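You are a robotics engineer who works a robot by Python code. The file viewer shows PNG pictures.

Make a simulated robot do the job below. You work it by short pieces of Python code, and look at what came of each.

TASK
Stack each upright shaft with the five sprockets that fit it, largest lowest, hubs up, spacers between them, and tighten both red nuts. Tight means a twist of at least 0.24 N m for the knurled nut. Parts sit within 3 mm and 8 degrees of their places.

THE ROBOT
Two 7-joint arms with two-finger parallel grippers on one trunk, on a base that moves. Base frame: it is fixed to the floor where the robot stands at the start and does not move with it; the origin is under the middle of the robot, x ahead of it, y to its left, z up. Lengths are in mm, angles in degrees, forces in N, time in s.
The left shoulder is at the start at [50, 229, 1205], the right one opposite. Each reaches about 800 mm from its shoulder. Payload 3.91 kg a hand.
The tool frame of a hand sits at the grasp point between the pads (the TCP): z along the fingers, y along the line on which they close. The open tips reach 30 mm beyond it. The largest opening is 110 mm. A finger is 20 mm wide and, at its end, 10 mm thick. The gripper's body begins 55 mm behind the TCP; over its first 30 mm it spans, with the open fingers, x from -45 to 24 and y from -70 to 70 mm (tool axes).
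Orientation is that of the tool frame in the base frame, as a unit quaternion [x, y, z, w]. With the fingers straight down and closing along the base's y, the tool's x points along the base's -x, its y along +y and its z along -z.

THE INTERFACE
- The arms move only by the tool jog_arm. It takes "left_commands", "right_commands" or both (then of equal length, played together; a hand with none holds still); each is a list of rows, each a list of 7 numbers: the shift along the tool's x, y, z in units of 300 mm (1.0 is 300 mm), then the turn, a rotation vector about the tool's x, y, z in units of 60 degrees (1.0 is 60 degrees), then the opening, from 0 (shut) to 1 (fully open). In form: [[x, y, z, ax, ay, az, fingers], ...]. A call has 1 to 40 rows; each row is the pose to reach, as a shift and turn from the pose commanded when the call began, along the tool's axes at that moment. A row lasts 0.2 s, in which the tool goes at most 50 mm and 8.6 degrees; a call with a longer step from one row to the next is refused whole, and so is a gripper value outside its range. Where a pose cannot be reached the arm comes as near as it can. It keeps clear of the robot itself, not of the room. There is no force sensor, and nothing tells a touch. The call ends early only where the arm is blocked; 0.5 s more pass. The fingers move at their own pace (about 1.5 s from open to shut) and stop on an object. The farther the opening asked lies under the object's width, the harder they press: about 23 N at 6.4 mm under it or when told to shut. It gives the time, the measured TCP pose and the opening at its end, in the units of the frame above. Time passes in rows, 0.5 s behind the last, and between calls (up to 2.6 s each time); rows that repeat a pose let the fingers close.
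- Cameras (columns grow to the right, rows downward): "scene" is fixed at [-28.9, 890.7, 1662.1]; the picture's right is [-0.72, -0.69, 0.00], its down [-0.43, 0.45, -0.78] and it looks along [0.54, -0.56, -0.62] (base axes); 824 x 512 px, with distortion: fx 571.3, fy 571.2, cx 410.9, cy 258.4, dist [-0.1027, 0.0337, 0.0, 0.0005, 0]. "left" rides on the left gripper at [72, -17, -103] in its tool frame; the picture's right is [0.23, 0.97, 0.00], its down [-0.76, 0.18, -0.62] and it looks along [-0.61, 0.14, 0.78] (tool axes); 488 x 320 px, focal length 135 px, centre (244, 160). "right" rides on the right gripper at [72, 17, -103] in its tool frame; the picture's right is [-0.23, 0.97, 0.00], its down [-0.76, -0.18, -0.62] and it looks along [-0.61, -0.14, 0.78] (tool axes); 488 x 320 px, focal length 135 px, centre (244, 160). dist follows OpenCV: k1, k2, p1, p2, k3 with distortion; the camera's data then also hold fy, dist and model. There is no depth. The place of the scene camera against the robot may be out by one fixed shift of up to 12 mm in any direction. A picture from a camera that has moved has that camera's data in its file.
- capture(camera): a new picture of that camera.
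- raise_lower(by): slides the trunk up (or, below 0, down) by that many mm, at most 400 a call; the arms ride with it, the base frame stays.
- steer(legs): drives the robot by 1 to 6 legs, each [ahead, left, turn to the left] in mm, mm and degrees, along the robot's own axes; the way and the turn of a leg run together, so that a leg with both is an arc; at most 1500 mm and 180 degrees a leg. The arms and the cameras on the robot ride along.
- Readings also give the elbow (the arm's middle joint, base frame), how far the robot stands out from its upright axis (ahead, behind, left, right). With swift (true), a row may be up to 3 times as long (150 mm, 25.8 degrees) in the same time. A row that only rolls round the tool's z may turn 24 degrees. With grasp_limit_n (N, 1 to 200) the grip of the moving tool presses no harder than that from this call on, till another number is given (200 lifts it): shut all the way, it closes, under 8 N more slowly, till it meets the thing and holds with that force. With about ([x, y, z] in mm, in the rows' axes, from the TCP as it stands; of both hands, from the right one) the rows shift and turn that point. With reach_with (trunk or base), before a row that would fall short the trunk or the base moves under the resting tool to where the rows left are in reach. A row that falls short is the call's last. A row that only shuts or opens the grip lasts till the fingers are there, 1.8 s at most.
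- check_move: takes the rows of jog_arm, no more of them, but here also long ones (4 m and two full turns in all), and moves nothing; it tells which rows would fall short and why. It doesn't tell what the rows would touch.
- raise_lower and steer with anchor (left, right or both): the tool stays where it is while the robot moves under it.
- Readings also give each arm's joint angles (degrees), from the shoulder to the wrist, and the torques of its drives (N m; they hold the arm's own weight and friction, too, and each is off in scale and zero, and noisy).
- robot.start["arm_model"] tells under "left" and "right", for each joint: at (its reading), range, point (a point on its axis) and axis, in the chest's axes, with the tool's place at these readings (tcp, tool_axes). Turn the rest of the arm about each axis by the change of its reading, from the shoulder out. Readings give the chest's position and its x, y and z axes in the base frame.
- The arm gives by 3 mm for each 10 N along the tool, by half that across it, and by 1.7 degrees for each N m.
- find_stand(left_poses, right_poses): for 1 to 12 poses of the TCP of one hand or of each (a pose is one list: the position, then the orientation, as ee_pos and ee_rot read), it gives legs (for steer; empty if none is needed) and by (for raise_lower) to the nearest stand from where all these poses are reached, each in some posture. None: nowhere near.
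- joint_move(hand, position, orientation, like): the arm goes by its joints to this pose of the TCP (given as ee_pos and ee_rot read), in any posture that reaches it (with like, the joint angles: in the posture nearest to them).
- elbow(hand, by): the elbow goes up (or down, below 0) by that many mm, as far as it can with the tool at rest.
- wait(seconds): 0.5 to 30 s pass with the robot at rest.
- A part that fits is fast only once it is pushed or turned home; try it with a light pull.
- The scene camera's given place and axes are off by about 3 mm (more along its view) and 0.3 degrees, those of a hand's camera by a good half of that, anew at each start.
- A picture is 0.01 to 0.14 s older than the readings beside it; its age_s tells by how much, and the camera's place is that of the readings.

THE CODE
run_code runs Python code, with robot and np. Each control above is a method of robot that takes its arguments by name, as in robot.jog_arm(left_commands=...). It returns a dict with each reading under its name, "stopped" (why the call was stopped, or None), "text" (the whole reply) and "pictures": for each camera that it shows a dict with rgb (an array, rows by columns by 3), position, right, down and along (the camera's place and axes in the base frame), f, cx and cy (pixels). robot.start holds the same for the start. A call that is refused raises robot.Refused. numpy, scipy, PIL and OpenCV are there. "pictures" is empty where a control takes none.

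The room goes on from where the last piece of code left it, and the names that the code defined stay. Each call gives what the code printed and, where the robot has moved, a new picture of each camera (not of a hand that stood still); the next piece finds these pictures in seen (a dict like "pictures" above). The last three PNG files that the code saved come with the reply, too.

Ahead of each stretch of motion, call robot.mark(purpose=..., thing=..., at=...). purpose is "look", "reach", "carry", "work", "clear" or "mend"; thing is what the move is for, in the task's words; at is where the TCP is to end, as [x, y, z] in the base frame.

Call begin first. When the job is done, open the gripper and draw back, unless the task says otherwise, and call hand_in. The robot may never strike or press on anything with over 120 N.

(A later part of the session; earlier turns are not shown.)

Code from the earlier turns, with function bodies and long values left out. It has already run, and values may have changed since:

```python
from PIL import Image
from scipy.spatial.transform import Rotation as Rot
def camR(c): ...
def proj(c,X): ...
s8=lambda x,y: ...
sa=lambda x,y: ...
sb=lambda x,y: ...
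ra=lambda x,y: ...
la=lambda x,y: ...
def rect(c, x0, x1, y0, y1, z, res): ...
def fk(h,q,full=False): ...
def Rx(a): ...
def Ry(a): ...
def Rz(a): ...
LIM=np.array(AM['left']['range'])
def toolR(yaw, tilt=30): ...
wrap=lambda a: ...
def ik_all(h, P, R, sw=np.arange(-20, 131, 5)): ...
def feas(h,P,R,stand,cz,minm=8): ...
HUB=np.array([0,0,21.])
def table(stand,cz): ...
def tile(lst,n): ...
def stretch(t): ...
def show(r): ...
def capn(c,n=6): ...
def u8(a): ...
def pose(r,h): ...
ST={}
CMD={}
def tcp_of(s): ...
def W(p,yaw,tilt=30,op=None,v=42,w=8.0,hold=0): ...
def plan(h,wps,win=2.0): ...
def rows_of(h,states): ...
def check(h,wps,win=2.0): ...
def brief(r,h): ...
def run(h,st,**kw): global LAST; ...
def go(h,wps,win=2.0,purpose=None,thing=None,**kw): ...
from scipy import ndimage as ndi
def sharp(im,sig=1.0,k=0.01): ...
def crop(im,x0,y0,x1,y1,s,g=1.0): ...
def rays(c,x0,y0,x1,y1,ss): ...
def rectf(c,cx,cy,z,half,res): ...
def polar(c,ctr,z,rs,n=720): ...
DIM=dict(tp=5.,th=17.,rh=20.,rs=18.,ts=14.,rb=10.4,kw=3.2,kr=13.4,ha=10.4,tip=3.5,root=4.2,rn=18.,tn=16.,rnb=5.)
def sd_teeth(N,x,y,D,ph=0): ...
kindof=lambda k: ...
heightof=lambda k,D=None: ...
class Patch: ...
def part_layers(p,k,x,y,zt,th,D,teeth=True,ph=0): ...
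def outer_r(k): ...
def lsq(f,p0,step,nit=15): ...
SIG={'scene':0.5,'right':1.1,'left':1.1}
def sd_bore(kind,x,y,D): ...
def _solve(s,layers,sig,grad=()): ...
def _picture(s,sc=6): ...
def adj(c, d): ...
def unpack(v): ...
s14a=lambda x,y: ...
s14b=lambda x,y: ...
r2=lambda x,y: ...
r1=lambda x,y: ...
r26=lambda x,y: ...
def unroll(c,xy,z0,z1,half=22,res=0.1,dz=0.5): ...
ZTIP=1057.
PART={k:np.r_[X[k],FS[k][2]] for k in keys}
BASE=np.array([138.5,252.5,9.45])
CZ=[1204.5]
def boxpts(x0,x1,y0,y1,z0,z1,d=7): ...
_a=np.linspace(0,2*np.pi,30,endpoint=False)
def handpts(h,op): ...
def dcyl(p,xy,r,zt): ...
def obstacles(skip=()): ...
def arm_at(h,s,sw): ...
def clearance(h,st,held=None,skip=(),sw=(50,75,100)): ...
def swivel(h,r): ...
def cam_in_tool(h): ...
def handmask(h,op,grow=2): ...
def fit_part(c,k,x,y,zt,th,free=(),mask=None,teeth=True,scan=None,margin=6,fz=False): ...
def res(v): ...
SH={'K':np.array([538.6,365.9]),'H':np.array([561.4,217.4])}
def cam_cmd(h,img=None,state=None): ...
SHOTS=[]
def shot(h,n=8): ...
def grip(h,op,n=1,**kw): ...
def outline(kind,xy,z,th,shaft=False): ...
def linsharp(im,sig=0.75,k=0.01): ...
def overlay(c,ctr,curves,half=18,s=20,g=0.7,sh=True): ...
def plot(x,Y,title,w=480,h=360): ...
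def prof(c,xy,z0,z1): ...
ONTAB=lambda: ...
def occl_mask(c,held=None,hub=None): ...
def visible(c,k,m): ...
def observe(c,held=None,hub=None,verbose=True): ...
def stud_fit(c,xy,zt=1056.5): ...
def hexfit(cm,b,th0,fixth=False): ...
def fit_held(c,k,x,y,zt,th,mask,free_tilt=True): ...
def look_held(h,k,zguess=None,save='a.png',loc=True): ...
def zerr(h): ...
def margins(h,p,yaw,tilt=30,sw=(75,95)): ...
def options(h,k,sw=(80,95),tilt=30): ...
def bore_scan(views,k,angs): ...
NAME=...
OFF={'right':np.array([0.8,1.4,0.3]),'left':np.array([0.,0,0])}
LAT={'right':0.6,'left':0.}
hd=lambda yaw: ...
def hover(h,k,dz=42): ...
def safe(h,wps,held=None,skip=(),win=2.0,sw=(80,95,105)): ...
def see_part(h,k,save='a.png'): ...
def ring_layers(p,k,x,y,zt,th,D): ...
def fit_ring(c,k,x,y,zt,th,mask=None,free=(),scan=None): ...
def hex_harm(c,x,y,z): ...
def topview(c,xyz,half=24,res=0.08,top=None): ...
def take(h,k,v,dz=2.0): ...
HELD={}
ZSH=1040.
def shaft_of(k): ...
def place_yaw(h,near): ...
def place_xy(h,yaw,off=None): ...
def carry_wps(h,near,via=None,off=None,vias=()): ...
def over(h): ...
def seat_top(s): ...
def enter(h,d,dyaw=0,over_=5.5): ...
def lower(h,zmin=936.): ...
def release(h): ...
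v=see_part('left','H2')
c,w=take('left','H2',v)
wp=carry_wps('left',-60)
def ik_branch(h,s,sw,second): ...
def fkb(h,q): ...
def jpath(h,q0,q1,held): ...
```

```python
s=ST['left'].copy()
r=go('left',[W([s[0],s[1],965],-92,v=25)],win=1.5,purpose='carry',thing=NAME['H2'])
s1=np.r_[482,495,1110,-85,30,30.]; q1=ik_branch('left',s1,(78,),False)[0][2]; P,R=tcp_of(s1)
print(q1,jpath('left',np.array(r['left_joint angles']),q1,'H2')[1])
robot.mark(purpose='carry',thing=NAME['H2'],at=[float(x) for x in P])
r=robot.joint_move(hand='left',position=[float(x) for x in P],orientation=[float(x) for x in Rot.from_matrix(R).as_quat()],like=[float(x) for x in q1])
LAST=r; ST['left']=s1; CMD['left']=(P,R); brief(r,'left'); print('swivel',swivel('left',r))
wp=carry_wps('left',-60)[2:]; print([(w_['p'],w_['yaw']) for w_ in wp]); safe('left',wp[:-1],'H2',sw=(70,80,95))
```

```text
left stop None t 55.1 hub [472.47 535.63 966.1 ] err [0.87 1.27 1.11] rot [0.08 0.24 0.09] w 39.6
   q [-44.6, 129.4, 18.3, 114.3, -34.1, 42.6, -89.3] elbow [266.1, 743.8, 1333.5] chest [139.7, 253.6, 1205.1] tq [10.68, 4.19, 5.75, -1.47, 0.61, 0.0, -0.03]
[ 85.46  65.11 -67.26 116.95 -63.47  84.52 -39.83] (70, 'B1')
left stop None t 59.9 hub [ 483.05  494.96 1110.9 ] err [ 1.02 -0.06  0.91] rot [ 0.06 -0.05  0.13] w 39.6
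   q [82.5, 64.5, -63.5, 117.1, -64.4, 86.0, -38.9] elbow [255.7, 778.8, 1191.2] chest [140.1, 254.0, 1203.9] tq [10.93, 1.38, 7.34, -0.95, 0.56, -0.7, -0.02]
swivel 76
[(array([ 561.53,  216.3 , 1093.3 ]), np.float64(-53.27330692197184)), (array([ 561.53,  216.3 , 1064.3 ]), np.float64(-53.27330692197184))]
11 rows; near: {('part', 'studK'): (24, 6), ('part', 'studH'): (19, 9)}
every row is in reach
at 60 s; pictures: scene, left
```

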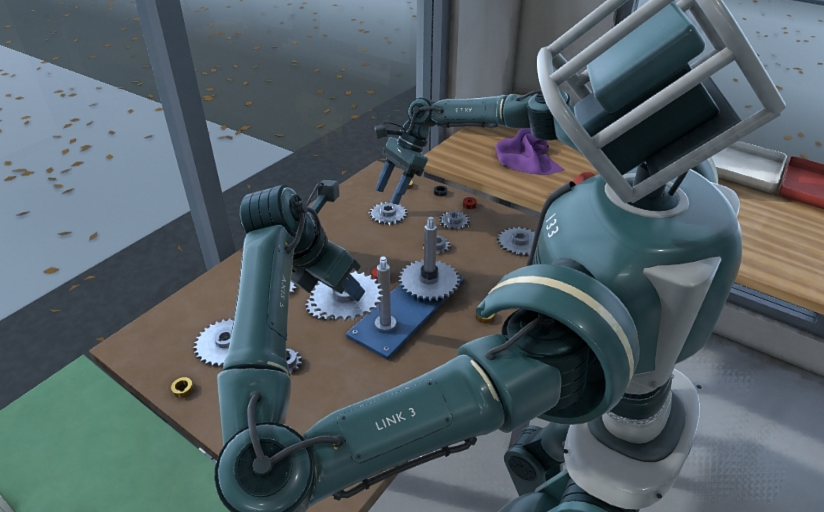

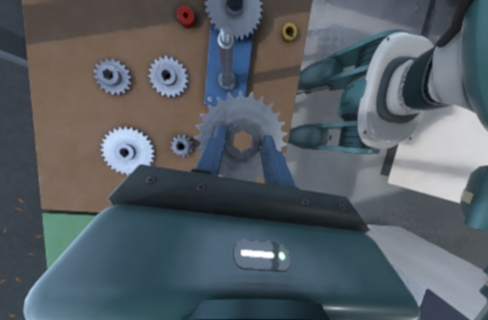

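```python
c=shot('left',8); st=ST['left']; b=st[:3]+Rz(st[3])@HELD['left']['off']
v,rms,p=fit_held(c,'H2',*b,st[3]+HELD['left']['ang'],handmask('left',41)); print(v,v[:2]-b[:2],v[2]-st[3]-HELD['left']['ang'],v[3]-b[2],rms)
print(clearance('left',plan('left',wp+[W([561.5,216.3,952],-53.3)]),'H2',sw=(65,80,95)))
r=go('left',wp,purpose='carry',thing=NAME['H2'])
d1,d2=over('left')
```

```text
[ 482.18  493.02   67.2  1112.05    7.14   -0.16] [ 0.42 -1.66] -0.3692980576853415 4.050167483727364 11.116961228494686
{('part', 'studK'): (23, 6), ('part', 'studH'): (11, 15), ('fing', 'studH'): (13, 11), ('part', 'shaftH'): (3, 12), ('fing', 'shaftH'): (6, 15), ('body', 'studH'): (11, 15), ('body', 'shaftK'): (11, 15), ('body', 'studK'): (16, 14), ('body', 'shaftH'): (3, 14), ('part', 'B2'): (1, 15), ('fing', 'B2'): (6, 15), ('part', 'H1'): (13, 15), ('fing', 'H1'): (18, 15)}
left stop None t 63.3 hub [ 562.29  216.08 1064.47] err [ 0.75 -0.11  0.11] rot [-0.27 -0.12 -0.19] w 39.6
   q [89.5, 14.3, -82.0, 106.6, -103.3, 71.5, 31.0] elbow [443.8, 595.9, 1209.2] chest [139.9, 254.3, 1206.0] tq [14.79, -0.1, 8.6, -0.08, -0.48, -0.81, -0.01]
in-hand change [ 0.36 -0.22] -0.2 -1.9
located by ['B3', 'H4', 'H5', 'K1', 'K2', 'K4', 'Y1'] shift [ 0.12 -0.3   0.07  0.05  0.11 -0.11] rms 0.44 map-cmd [1.45 1.23 0.81]
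shaft - bore: by map [-1.75  1.01] by stud [-2.02  1.11] r 5.94 rms 4.6 dz -0.8 angle 99.1
at 63 s; pictures: scene, left, a.png
```

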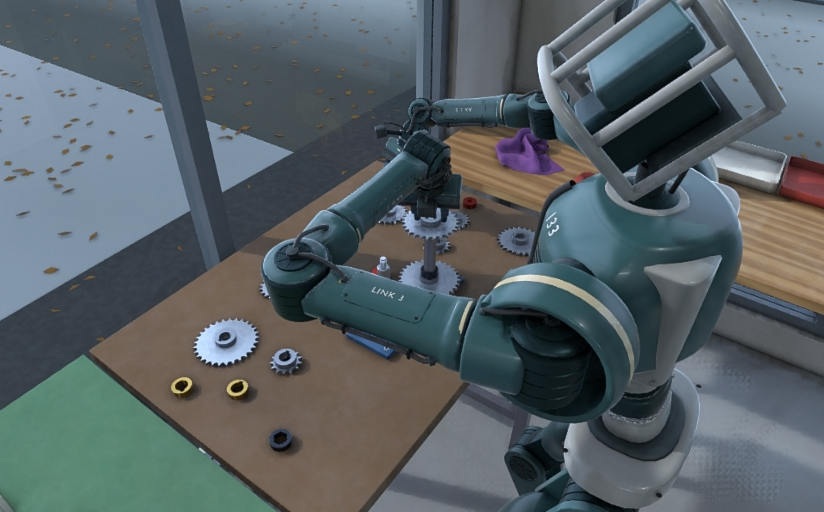

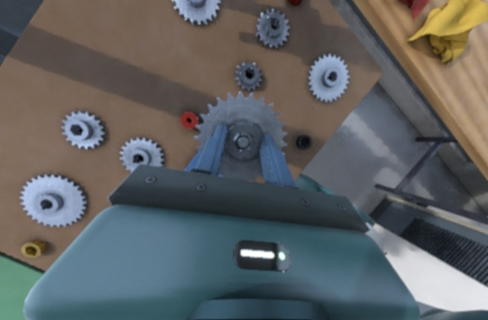

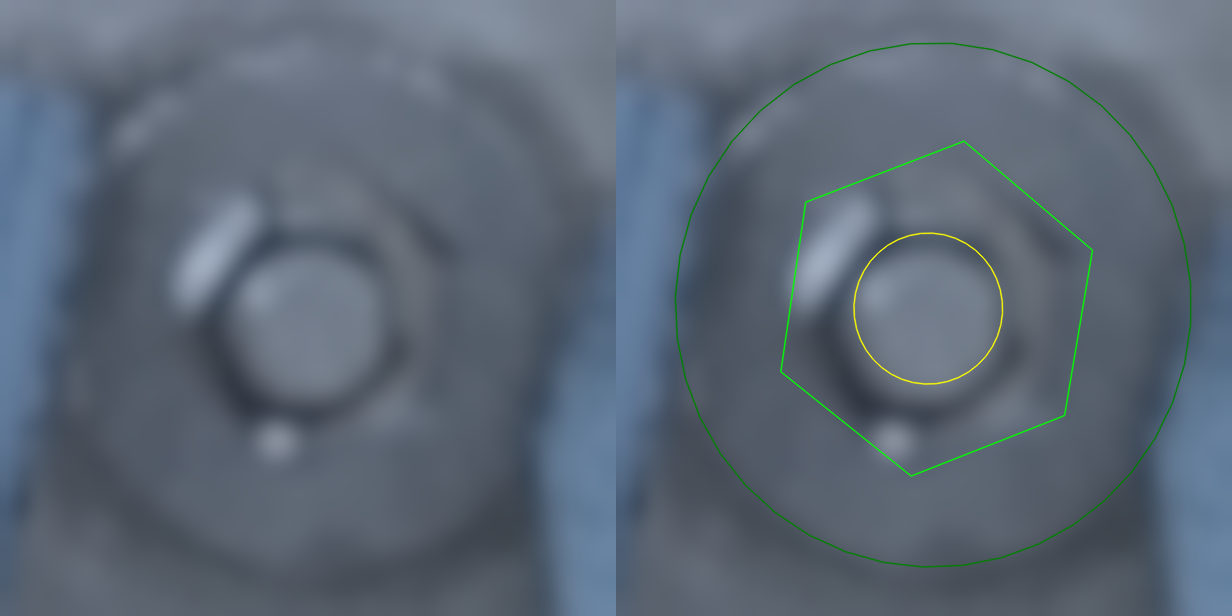

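```python
c=SHOTS[-1]; st=ST['left']; b=st[:3]+Rz(st[3])@HELD['left']['off']; th=st[3]+HELD['left']['ang']
for dz in (-2,1):
    v,rms,p=fit_held(c,'H2',b[0],b[1],b[2]+dz,th,handmask('left',41)); print(v,v[:2]-b[:2],v[3]-b[2],rms)
Image.fromarray(p.picture(4)).save('b.png')
Image.fromarray(overlay(c,b,[(outline('hex',b[:2],b[2],th),(0,255,0)),(outline(6,b[:2],1056.2,0),(255,255,0)),(outline(6,b[:2]+d2,1056.2,0),(255,0,0)),(outline(20,b[:2],b[2],0),(0,128,0))],half=22,s=16,sh=True,g=0.7)).save('a.png')
print(b,d2,stud_fit(c,b[:2],1056.2))
```

```text
[ 559.98  216.49   98.81 1054.48   -2.78   -9.09] [-1.87  0.81] -7.815172921097428 9.288277395441702
[ 559.97  216.51   98.8  1054.63   -2.73   -9.1 ] [-1.89  0.83] -7.665705322426447 9.71733030913889
[ 561.86  215.68 1062.3 ] [-2.02  1.11] (array([561.4 , 216.81,   7.48]), 4.9438579316758675)
at 63 s; pictures: b.png, a.png
```

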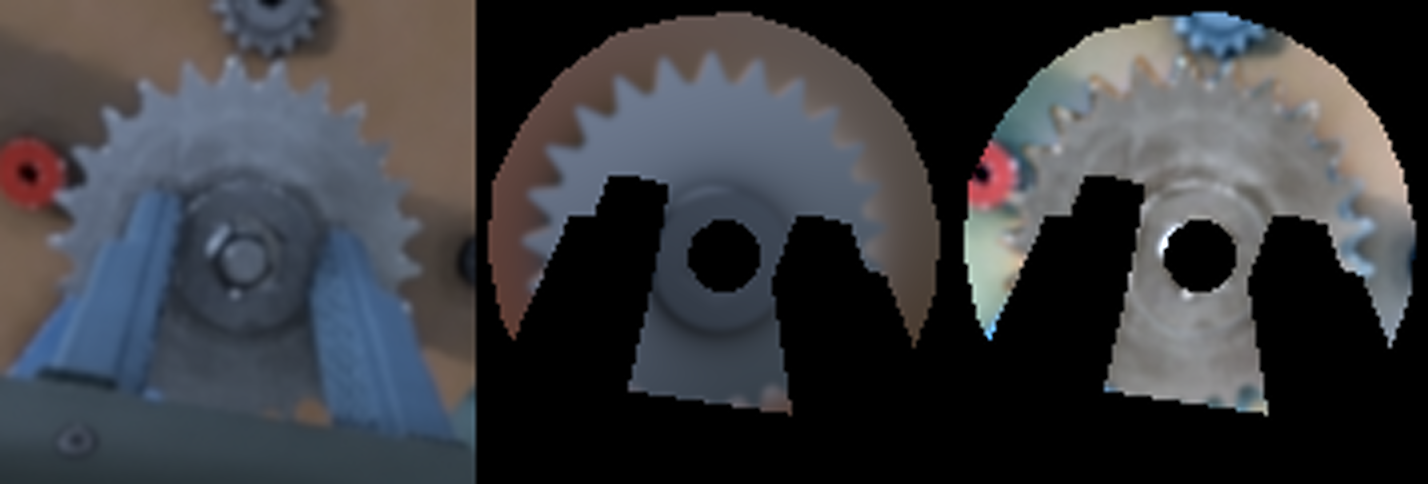

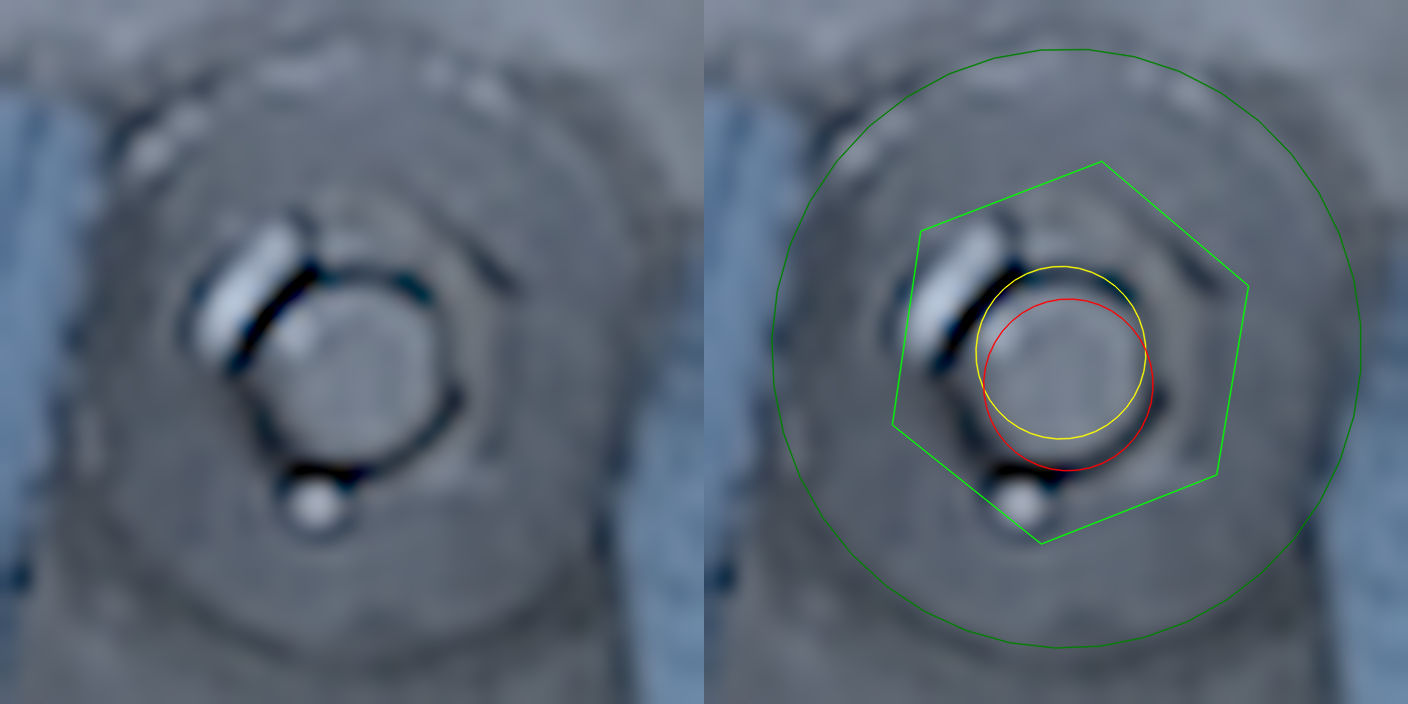

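```python
def stud_fit(c,xy,zt=1056.5):
    g=np.log(np.maximum(linsharp(c['rgb'],SIG[c['name']],0.03).mean(2),5)).astype(np.float32); a=np.linspace(0,2*np.pi,48,endpoint=False); u=np.c_[np.cos(a),np.sin(a)]; best=(-9,)
    def samp(P): uv=proj(c,np.c_[P,np.full(len(P),zt-1)])-0.5; return ndi.map_coordinates(g,[uv[:,1],uv[:,0]],order=1)
    for dx in np.arange(-3,3.01,.2):
        for dy in np.arange(-3,3.01,.2):
            o=np.array(xy)+[dx,dy]; d=samp(o+5.5*u)-samp(o+6.7*u); s=np.mean(np.sign(d)*np.sqrt(np.abs(d)))
            if s>best[0]: best=(s,o)
    return np.r_[best[1],6.1],best[0]
print(stud_fit(c,b[:2],1056.2)[0][:2]-b[:2])
for cc in [SHOTS[i] for i in (5,6,7,8,10)]: print(stud_fit(cc['map'],cc['bore'][:2],1056.5))
if enter('left',[-1.1,1.05],0.1):
    lower('left')
```

```text
[-0.6  1.6]
(array([561.55, 216.73,   6.1 ]), np.float32(0.94557077))
(array([562.05, 216.34,   6.1 ]), np.float32(0.9988597))
(array([562.61, 216.4 ,   6.1 ]), np.float32(0.9668722))
(array([562.35, 216.47,   6.1 ]), np.float32(0.98754233))
(array([562.39, 216.34,   6.1 ]), np.float32(1.0223361))
left stop None t 64.6 hub [ 560.99  217.06 1052.76] err [ 0.46 -0.25  0.41] rot [-0.17 -0.22  0.17] w 39.6
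   q [88.5, 14.6, -83.0, 107.5, -105.2, 70.8, 32.3] elbow [442.7, 593.2, 1199.7] chest [140.2, 254.3, 1206.0] tq [13.44, -0.9, 7.8, 1.17, -0.15, -0.73, 0.07]
left stop None t 66.4 hub [561.49 216.36 953.06] err [ 0.96 -0.95  0.51] rot [-0.17 -0.22  0.17] w 39.6
   q [80.0, 14.7, -92.0, 106.2, -116.8, 62.6, 33.6] elbow [438.6, 593.4, 1150.2] chest [139.5, 253.2, 1202.5] tq [12.62, -1.56, 8.09, 2.26, -0.1, -1.13, -0.04]
at 66 s; pictures: scene, left
```

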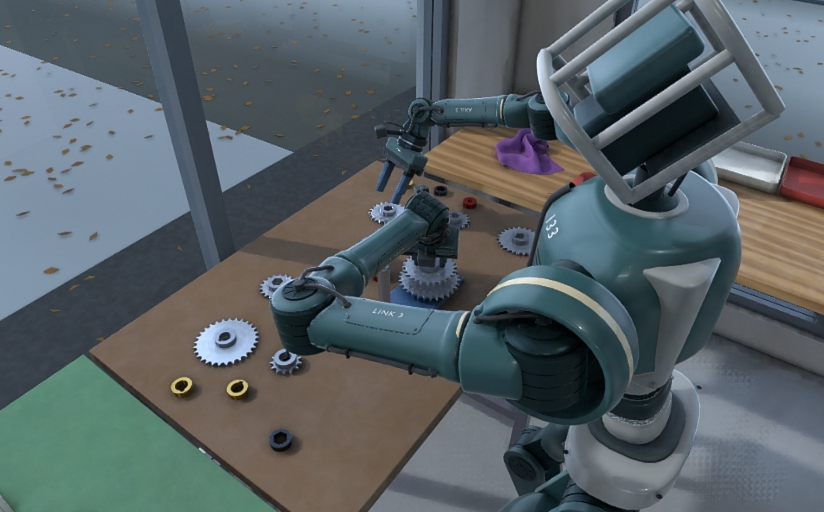

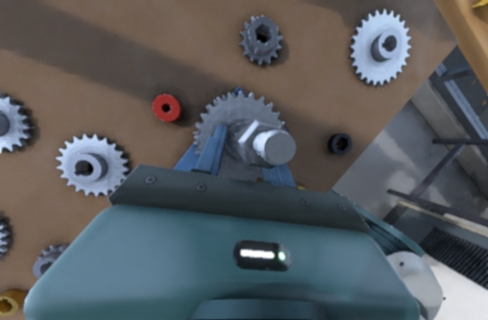

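```python
release('left')
s=ST['left']; print('swivel',swivel('left',LAST),margins('left',PART['B1'][:3],-42,30,(75,90)))
wp=[W(s[:3]-12*hd(s[3])+[0,0,70],s[3],v=30),W(s[:3]-45*hd(s[3])+[0,0,135],s[3]),W([490,440,1085],-47),W(hover('left','B1'),-42,30,54)]
safe('left',wp,sw=(70,85,100))
```

```text
left stop None t 67.4 hub [560.19 215.56 952.76] err [-0.34 -1.75  0.21] rot [-0.17 -0.22  0.17] w 55.5
   q [79.8, 14.6, -92.1, 106.2, -117.0, 62.5, 33.7] elbow [434.5, 595.7, 1147.6] chest [139.3, 253.0, 1202.4] tq [12.2, -0.06, 6.61, 1.15, -0.27, -0.4, 0.0]
swivel 85 31.214561234375665
17 rows; near: {('fing', 'shaftH'): (13, 0), ('fing', 'studH'): (21, 2), ('fing', 'H1'): (24, 0), ('fing', 'B2'): (13, 0), ('fing', 'H2'): (3, 0), ('body', 'shaftK'): (11, 0), ('body', 'studK'): (13, 0), ('body', 'shaftH'): (5, 0), ('body', 'studH'): (13, 0), ('fing', 'studK'): (17, 7)}
every row is in reach
at 67 s; pictures: scene, left
```

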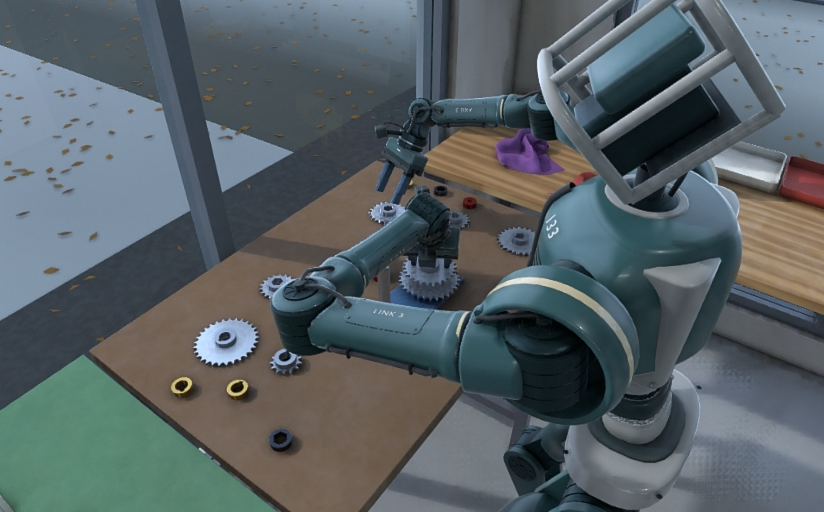

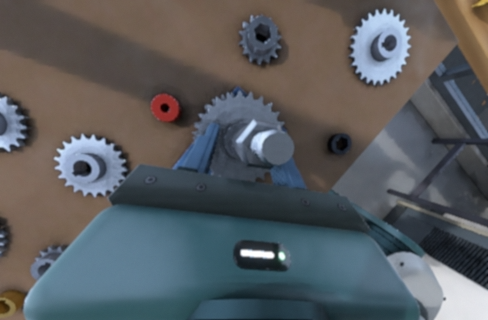

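```python
def see_ring(h,k):
    c=shot(h,12); m=handmask(h,c['op']); x,y,z=PART[k][:3]-OFF[h]; th=PART[k][3]
    v,rms,p=fit_part(c,k,x,y,z,th,mask=m); v,rms,p=fit_ring(c,k,v[0],v[1],z,th,m)
    print(k,'seen at',v,'vs map',v[:2]-[x,y],round(v[2]-th,1),'rms',round(rms,1),hex_harm(c,v[0],v[1],z) if k[0]=='B' else '')
    Image.fromarray(topview(c,[v[0],v[1],z])).save('a.png'); return v
r=go('left',wp,purpose='reach',thing='black spacer')
v=see_ring('left','B1')
```

```text
left stop None t 71.3 hub [477.06 656.93 934.55] err [-1.34  0.84  0.28] rot [-0.27 -0.05  0.32] w 54.6
   q [63.4, 90.0, -80.9, 116.0, -81.6, 47.7, -32.3] elbow [119.7, 794.8, 1202.1] chest [139.5, 252.9, 1206.9] tq [5.64, 5.01, 5.93, 1.11, 0.06, -0.5, 0.04]
B1 seen at [478.73 655.92  47.1  892.23] vs map [ 0.39 -0.22] -4.7 rms 1.6 (50.9, 0.78)
at 71 s; pictures: scene, left, a.png
```

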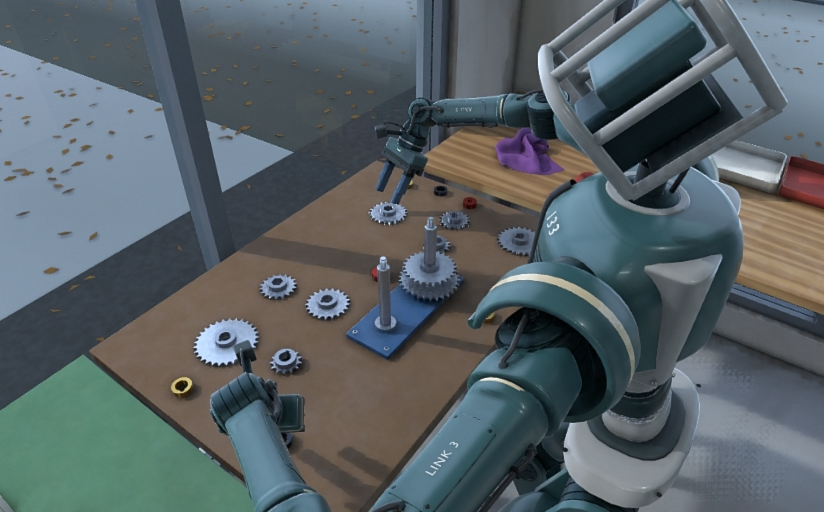

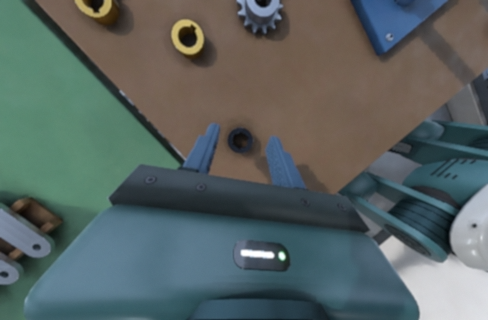

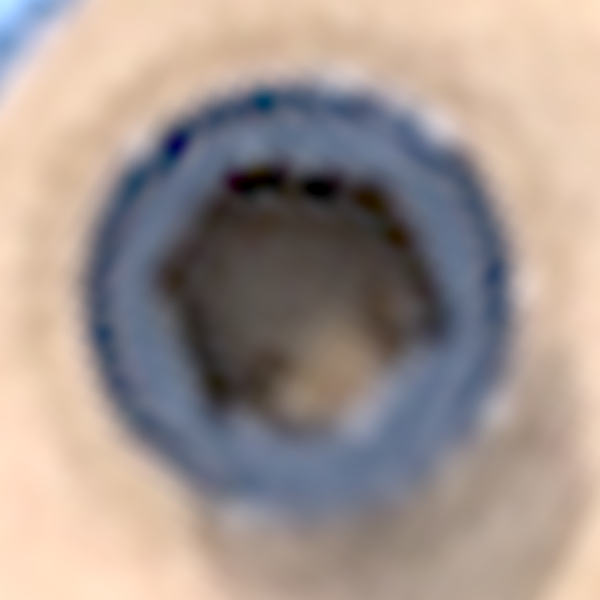

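```python
LAT['left']=-0.1
v[2]=51.3
c,w=take('left','B1',v)
HELD['left']['ang']=51.3-ST['left'][3]
def carry2(h,near,off=None,vias=(),lift=28):
    k=HELD[h]['k']; yaw=place_yaw(h,near); s=ST[h]; tilt=s[4]; xy=place_xy(h,yaw,off); dz=heightof(k)-HELD[h]['off'][2]; ztop=ZTIP+dz+16
    out=[W(s[:3]+[0,0,lift],s[3],tilt,v=20)]
    for x,y,z,fr in vias: out.append(W([x,y,ztop if z is None else z],s[3]+(yaw-s[3])*fr,tilt))
    return out+[W(xy+[0,0,ztop],yaw,tilt,v=40),W(xy+[0,0,ZSH+dz+4],yaw,tilt,v=14)]
wp=carry2('left',-55,off=[1.2,0.5,0],vias=[(515,440,1092,0.6)]); print([(w_['p'],w_['yaw']) for w_ in wp]); safe('left',wp[:-1],'B1',sw=(75,90,105))
```

```text
left stop None t 72.8 hub [478.39 654.99 895.2 ] err [-0.4  -1.02  0.98] rot [-0.05  0.13  0.26] w 54.6
   q [59.4, 87.2, -83.6, 113.3, -84.2, 41.9, -33.2] elbow [130.6, 797.2, 1191.1] chest [139.5, 252.9, 1206.9] tq [6.02, 5.16, 5.85, 1.17, 0.07, -0.46, 0.02]
left stop None t 73.5 hub [478.31 654.93 895.13] err [-0.5  -1.02  0.88] rot [-0.17  0.03  0.1 ] w 35.0
   q [59.4, 87.2, -83.6, 113.3, -84.2, 41.9, -33.2] elbow [130.6, 797.2, 1191.1] chest [139.5, 252.9, 1206.9] tq [6.3, 5.38, 5.89, 1.21, 0.13, -0.45, 0.0]
in hand [477.15 656.27  56.23 892.23] offset fwd,left [-1.4 -0.9] rms 1.5 (49.0, 0.86)
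[(array([478.8 , 656.  , 922.23]), np.float64(-42.0)), (array([ 515.,  440., 1092.]), np.float64(-49.2)), (array([ 562.15,  216.29, 1087.  ]), np.float64(-54.0)), (array([ 562.15,  216.29, 1058.  ]), np.float64(-54.0))]
16 rows; near: {('part', 'studK'): (21, 11), ('fing', 'studK'): (20, 11), ('part', 'studH'): (18, 14), ('fing', 'studH'): (22, 15)}
every row is in reach
at 74 s; pictures: scene, left, a.png
```

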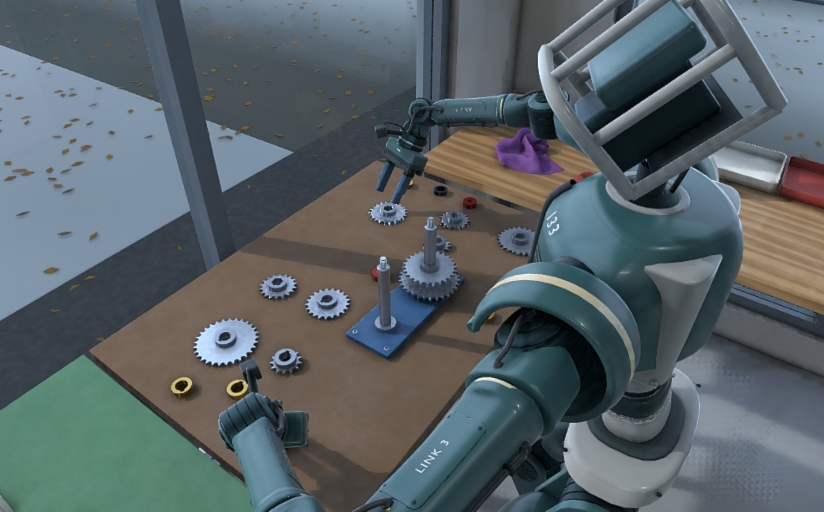

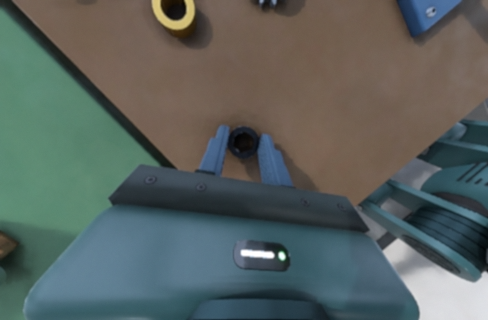

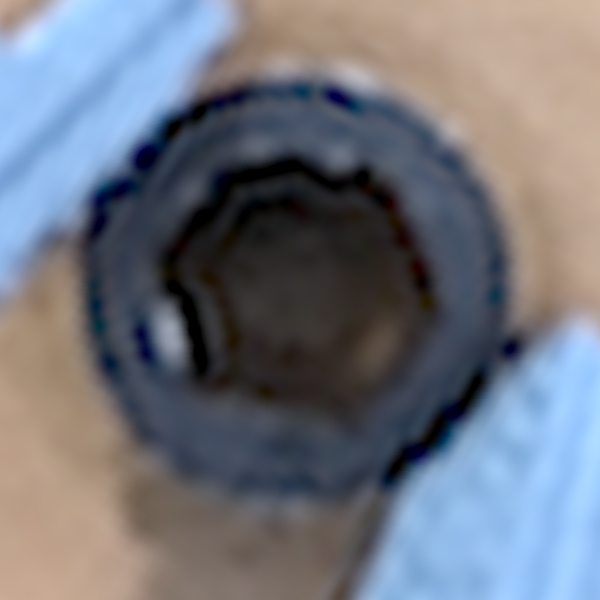

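```python
HELD['left']['off']=np.array([-0.95,-0.2,-2.5])
def ring_edge(c,k,b,th,span=1.6,dth=(0,)):
    im=linsharp(c['rgb'],SIG[c['name']],0.03); g=np.log(np.maximum(im,5)).astype(np.float32); m=handmask(c['name'],c['op']+1,1).astype(np.float32)
    kd=kindof(k); best=(-9,)
    a=np.linspace(0,2*np.pi,72,endpoint=False); uo=np.c_[np.cos(a),np.sin(a)]
    q=outline(kd,[0,0],0,0)[:,:2]; seg=np.diff(q,axis=0); ln=np.linalg.norm(seg,axis=1); cum=np.r_[0,np.cumsum(ln)]; t=(np.arange(90)+.5)/90*cum[-1]; i=np.searchsorted(cum,t)-1
    pi_=q[i]+seg[i]*((t-cum[i])/ln[i])[:,None]; ni=np.c_[seg[i,1],-seg[i,0]]/ln[i,None]
    def samp(P,z):
        uv=proj(c,np.c_[P,np.broadcast_to(z,len(P))])-0.5; co=[uv[:,1],uv[:,0]]
        return np.stack([ndi.map_coordinates(g[...,j],co,order=1) for j in range(3)],1),ndi.map_coordinates(m,co,order=1)
    nad=c['position'][:2]-b[:2]; nad/=np.linalg.norm(nad); hgt=heightof(k)
    for d in dth:
        R2_=Rz(th+d)[:2,:2]; P_=np.vstack([uo*DIM['rs'],pi_@R2_.T]); N_=np.vstack([uo,ni@R2_.T])
        z=b[2]-hgt*np.r_[(uo@nad>0.2),np.zeros(len(pi_))]
        for dx in np.arange(-span,span+.01,.2):
            for dy in np.arange(-span,span+.01,.2):
                o=b[:2]+[dx,dy]; A,m1=samp(o+P_+0.6*N_,z); B,m2=samp(o+P_-0.6*N_,z); w=m1*m2
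                s=np.sum(w*np.sqrt(np.linalg.norm(A-B,axis=1)))/w.sum()
                if s>best[0]: best=(s,o,th+d)
    return np.r_[best[1],best[2]]
def over(h):
    k=HELD[h]['k']; s=shaft_of(k); st=ST[h]; c=shot(h,10); b=st[:3]+Rz(st[3])@HELD[h]['off']; th=st[3]+HELD[h]['ang']
    if k[0] in 'KH':
        v,rms,_=fit_part(c,k,*b,th,mask=handmask(h,c['op']+1),margin=3)
    else: v=ring_edge(c,k,b,th)
    print('in-hand change',v[:2]-b[:2],round(v[2]-th,1)); b=np.r_[v[:2],b[2]]; th=v[2]
    HELD[h]['off']=Rz(-st[3])@(b-st[:3]); HELD[h]['ang']=th-st[3]
    cm=observe(c,k,b+OFF[h])
    q=(np.r_[SH[s],ZSH]-cm['position'])@camR(cm); sm=c['position']+camR(c)@q
    zt=sm[2]+ZTIP-ZSH; sv,sc=stud_fit(c,(sm[:2]+b[:2])/2,zt); d2=sv[:2]-b[:2]
    nad=c['position'][:2]-b[:2]; d2=d2-0.5*nad/np.linalg.norm(nad)
    print('shaft - bore: by map',sm[:2]-b[:2],'by stud',d2,'score',round(float(sc),2),'dz',round(sm[2]-ZSH,1),'angle',round(th,1),'off',HELD[h]['off'])
    kd=kindof(k)
    Image.fromarray(overlay(c,b,[(outline(kd,b[:2],b[2],th),(0,255,0)),(outline(6,b[:2],zt,0),(255,255,0)),(outline(6,b[:2]+d2,zt,0),(255,0,0)),(outline(DIM['rs'] if k[0] in 'YB' else 20,b[:2],b[2],0),(0,128,0))],half=22,s=14,sh=False,g=0.7)).save('a.png')
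    return sm[:2]-b[:2],d2
wp=carry2('left',-55,off=[1.2,0.5,0],vias=[(515,440,1092,0.6)])
r=go('left',wp,purpose='carry',thing='black spacer')
d1,d2=over('left')
```

```text
left stop None t 77.5 hub [ 561.77  215.48 1059.16] err [ 0.35 -0.74  0.61] rot [-0.09 -0.27  0.06] w 34.7
   q [89.6, 14.3, -83.6, 106.7, -103.7, 69.9, 31.0] elbow [444.1, 593.2, 1207.1] chest [139.3, 252.9, 1208.7] tq [12.45, 0.03, 6.74, 0.24, -0.35, -0.51, 0.0]
in-hand change [0.8 0.6] 0.0
located by ['B3', 'H4', 'H5', 'K1', 'K2', 'K4', 'N1', 'Y1'] shift [-0.09  0.61 -0.51  0.09  0.02 -0.04] rms 0.82 map-cmd [ 0.34 -0.69  1.1 ]
shaft - bore: by map [-0.79  0.94] by stud [-0.22  0.21] score 0.91 dz -1.0 angle 39.3 off [-0.97  0.8  -2.5 ]
at 77 s; pictures: scene, left, a.png
```

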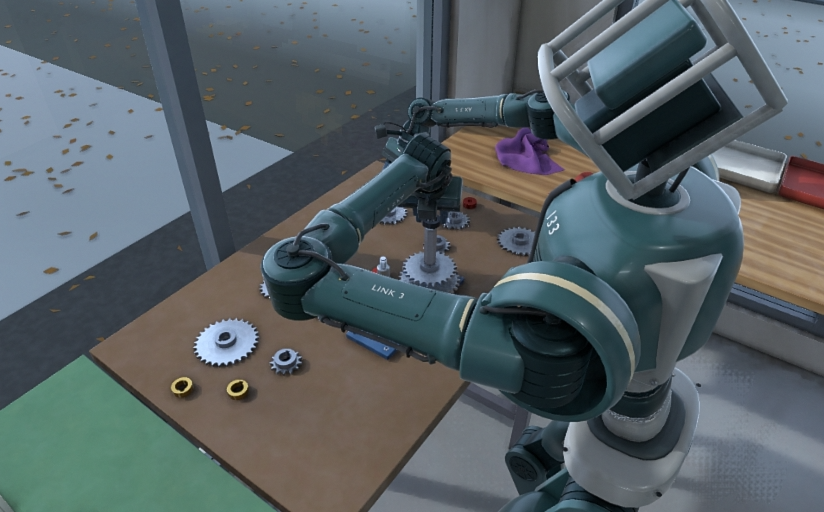

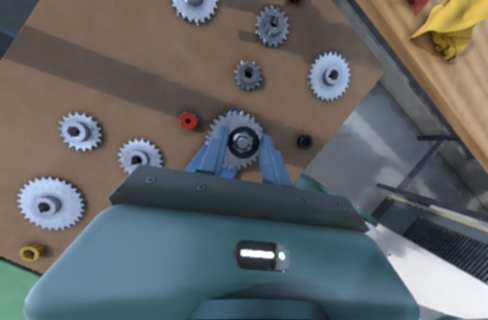

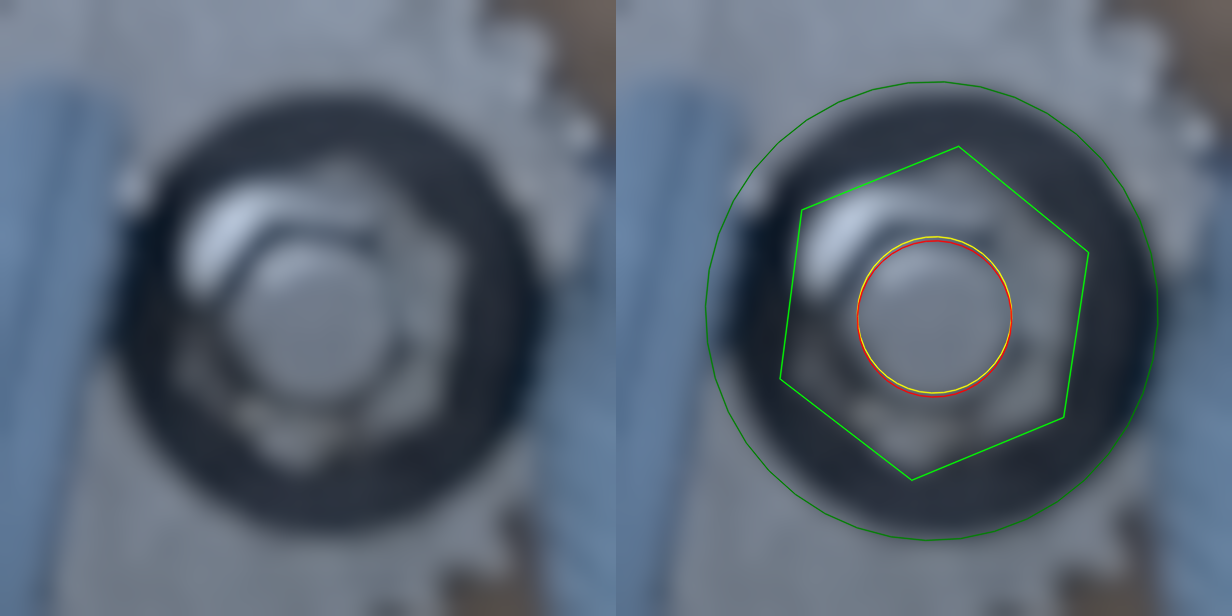

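```python
if enter('left',[-0.2,0.7]):
    lower('left'); release('left')
    s=ST['left']
    wp=[W(s[:3]-12*hd(s[3])+[0,0,65],s[3],v=30),W(s[:3]-10*hd(s[3])+[30,10,125],s[3]),W([690,340,1085],-45),W(hover('left','H4'),-45,30,58)]
    print(options('left','H4',(80,95)))
    safe('left',wp,sw=(70,85,100))
```

```text
left stop None t 78.7 hub [ 561.57  215.68 1047.16] err [ 0.35 -1.24  0.61] rot [-0.09 -0.27  0.06] w 34.7
   q [88.5, 14.7, -84.5, 107.0, -105.1, 69.0, 31.0] elbow [439.1, 597.7, 1204.2] chest [139.3, 252.9, 1208.7] tq [12.59, -0.32, 6.83, -0.07, -0.3, -0.44, -0.01]
left stop None t 80.5 hub [561.95 217.09 966.08] err [0.65 0.16 1.31] rot [-0.1  -0.52  0.12] w 34.7
   q [80.2, 14.9, -91.2, 106.3, -116.0, 62.8, 32.1] elbow [436.1, 595.1, 1156.1] chest [139.6, 252.9, 1208.7] tq [11.02, -1.13, 5.58, 2.01, 0.2, -0.39, 0.03]
left stop None t 81.3 hub [560.49 215.91 964.71] err [-0.75 -1.14  0.01] rot [ 0.27 -0.3   0.18] w 54.0
   q [80.4, 14.7, -91.3, 106.2, -115.6, 63.2, 32.1] elbow [436.8, 595.6, 1155.9] chest [139.3, 252.9, 1208.7] tq [13.05, -0.85, 6.77, 0.85, -0.22, -0.39, -0.02]
[(27, -60, -39), (26, -50, -29), (21, -40, -19), (27, -60, -99), (37, -50, -89), (38, -40, -79)]
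15 rows; near: {('fing', 'shaftH'): (5, 3), ('fing', 'studH'): (0, 4), ('fing', 'B2'): (24, 0), ('fing', 'H2'): (8, 0), ('fing', 'B1'): (6, 0), ('body', 'shaftK'): (18, 0), ('body', 'studK'): (16, 0), ('body', 'shaftH'): (8, 0), ('body', 'studH'): (12, 0)}
every row is in reach
at 81 s; pictures: scene, left
```

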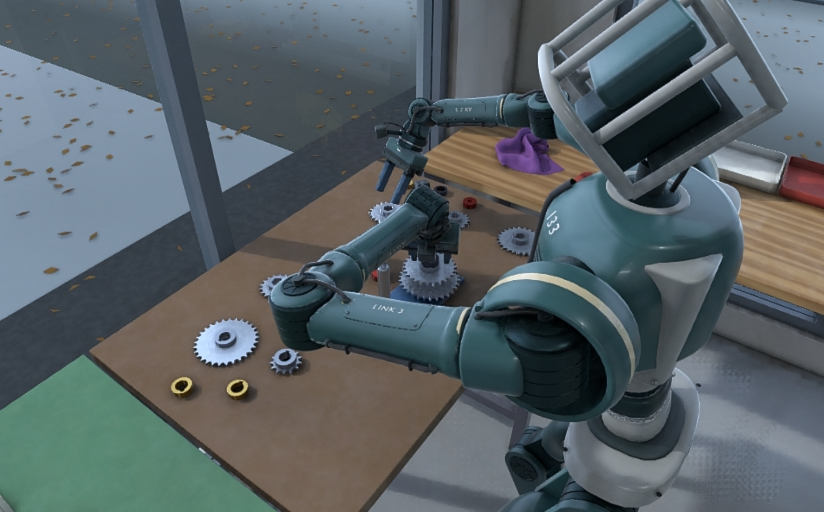

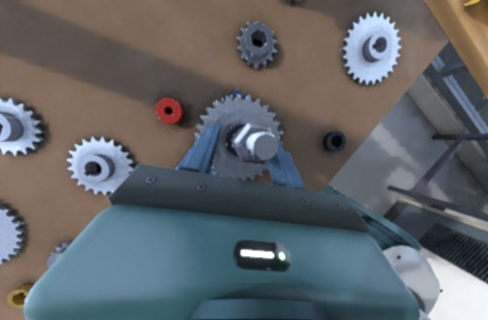

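```python
s=ST['left']
wp=[W(s[:3]-14*hd(s[3])+[0,0,60],s[3],v=30),W(s[:3]-28*hd(s[3])+[0,0,125],s[3]),W([680,340,1085],-58),W(hover('left','H4'),-60,30,58)]
def need(h,wps,held=None,skip=(),lim=4,sw=(75,90,105),win=2.0):
    st=plan(h,wps,win); cl=clearance(h,st,held,skip,sw); t=robot.check_move(**{h+'_commands':rows_of(h,st)[:40]})['text']
    bad={k:v for k,v in cl.items() if v[0]<lim and v[1]>0}
    print(len(st),'rows; near:',{k:v for k,v in cl.items() if v[1]>0},t)
    if bad or 'every row' not in t: raise RuntimeError('path not good %s'%bad)
need('left',wp)
r=go('left',wp,purpose='reach',thing=NAME['H4'])
vH4=see_part('left','H4','b.png')
vH3=see_part('right','H3')
```

```text
15 rows; near: {('fing', 'shaftH'): (13, 2), ('fing', 'studH'): (19, 4)} every row is in reach
left stop None t 84.8 hub [788.61 436.95 939.93] err [-0.38  1.11 -0.51] rot [-0.15  0.09 -0.08] w 57.8
   q [77.5, 11.6, -75.5, 35.8, -83.4, 67.0, -51.8] elbow [442.2, 580.5, 1144.8] chest [139.4, 253.9, 1206.3] tq [18.05, 0.48, 3.65, 2.02, 0.2, -0.41, 0.04]
H4 seen at [788.76 436.53  78.57 898.42] vs map [-0.27  0.63] 0.3 rms 4.7
H3 seen at [821.    82.32  43.13 898.12] vs map [ 0.59 -0.45] -0.3 rms 10.1
at 85 s; pictures: scene, left, b.png, a.png
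```

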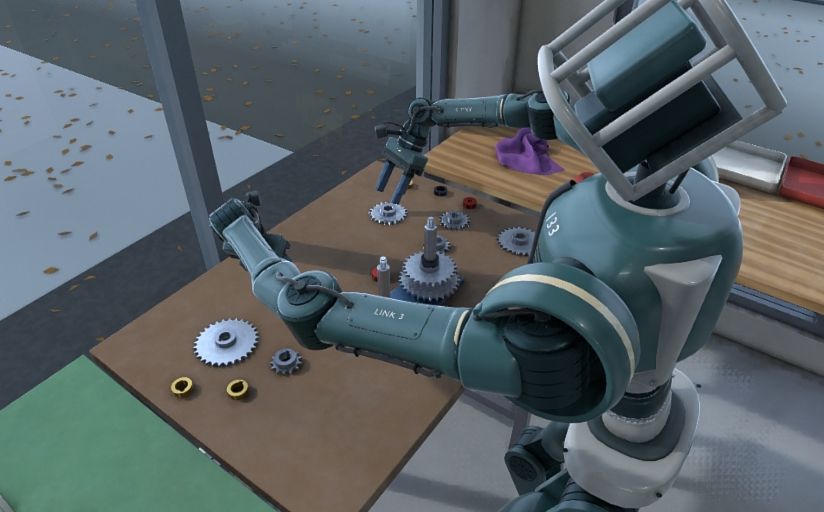

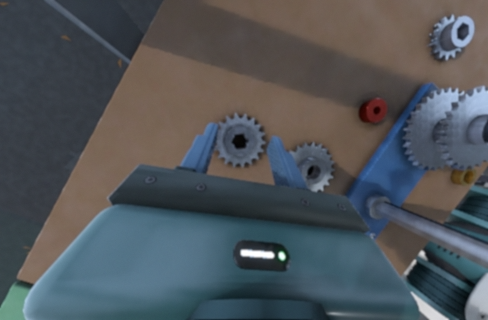

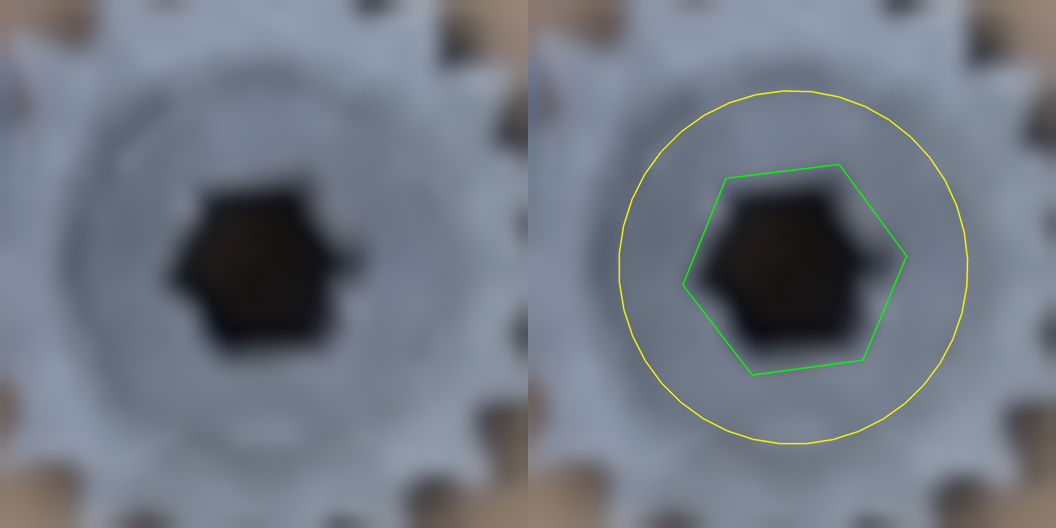

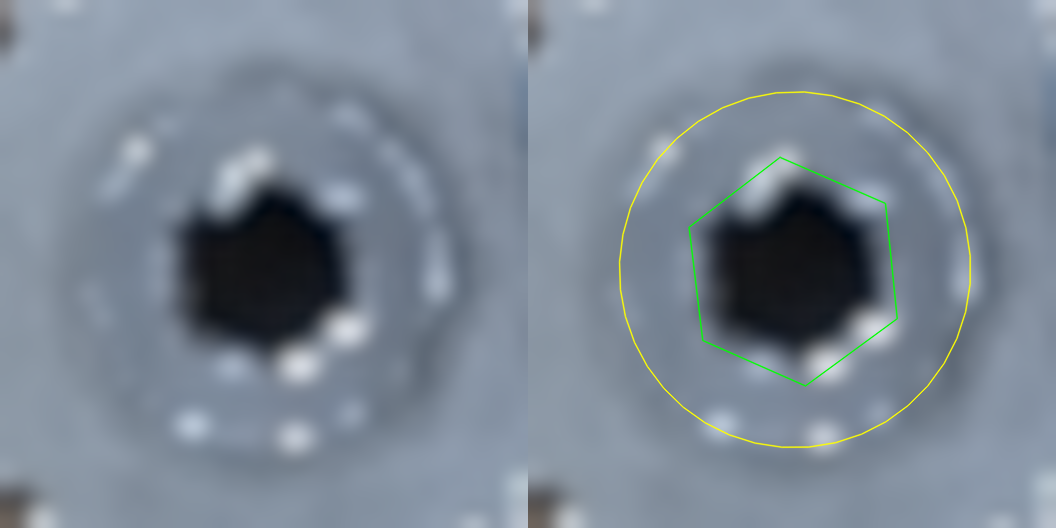

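```python
c,w=take('right','H3',vH3)
Image.fromarray(topview(c,[w[0],w[1],w[3]])).save('b.png')
wp=carry2('right',75,off=[-0.7,1.3,0],vias=[(660,165,1092,0.7)]); print([(w_['p'],w_['yaw']) for w_ in wp]); need('right',wp[:-1],'H3')
r=go('right',wp,purpose='carry',thing=NAME['H3'])
d1,d2=over('right')
```

```text
right stop None t 86.0 hub [821.23  82.58 898.31] err [-0.3   0.37 -1.81] rot [ 0.03  0.2  -0.05] w 57.7
   q [81.9, 33.0, -103.6, 38.1, -49.4, 63.1, -75.5] elbow [514.9, -69.0, 1159.3] chest [139.4, 253.9, 1206.3] tq [15.86, 0.29, 4.17, -0.12, 0.47, -0.06, -0.01]
right stop None t 86.8 hub [821.16  82.69 898.42] err [-0.4   0.47 -1.71] rot [ 0.08  0.14 -0.14] w 39.5
   q [81.9, 33.0, -103.6, 38.1, -49.4, 63.1, -75.5] elbow [514.9, -69.0, 1159.3] chest [139.4, 253.9, 1206.3] tq [15.92, 0.76, 3.97, 0.06, 0.47, -0.07, 0.01]
in hand [821.01  82.84  43.3  898.12] offset fwd,left [0.51 0.69] rms 10.4 
[(array([821.58,  82.2 , 928.12]), np.float64(78.0)), (array([ 660.,  165., 1092.]), np.float64(75.20114431721663)), (array([ 563.02,  215.42, 1093.3 ]), np.float64(74.00163473888091)), (array([ 563.02,  215.42, 1064.3 ]), np.float64(74.00163473888091))]
12 rows; near: {('part', 'studH'): (18, 10), ('fing', 'studH'): (24, 10)} every row is in reach
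right stop None t 90.1 hub [ 562.54  216.46 1062.49] err [-0.43  1.08 -1.79] rot [-0.1   0.19 -0.03] w 39.5
   q [118.6, 52.9, -114.6, 124.2, -77.6, 49.9, 2.3] elbow [443.2, -168.3, 1294.0] chest [139.6, 253.9, 1206.1] tq [10.62, -2.58, 6.5, -0.64, -0.07, -0.85, 0.05]
in-hand change [ 0.2 -0.3] 0.2
located by ['B4', 'K3', 'N1', 'Y4'] shift [-0.02 -0.23 -0.13  0.01  0.1  -0.11] rms 0.84 map-cmd [ 1.14  1.65 -0.39]
shaft - bore: by map [-2.07  0.26] by stud [-1.72  0.46] score 0.74 dz 0.4 angle 39.5 off [ 0.27  0.42 -2.  ]
at 90 s; pictures: scene, right, b.png, a.png
```

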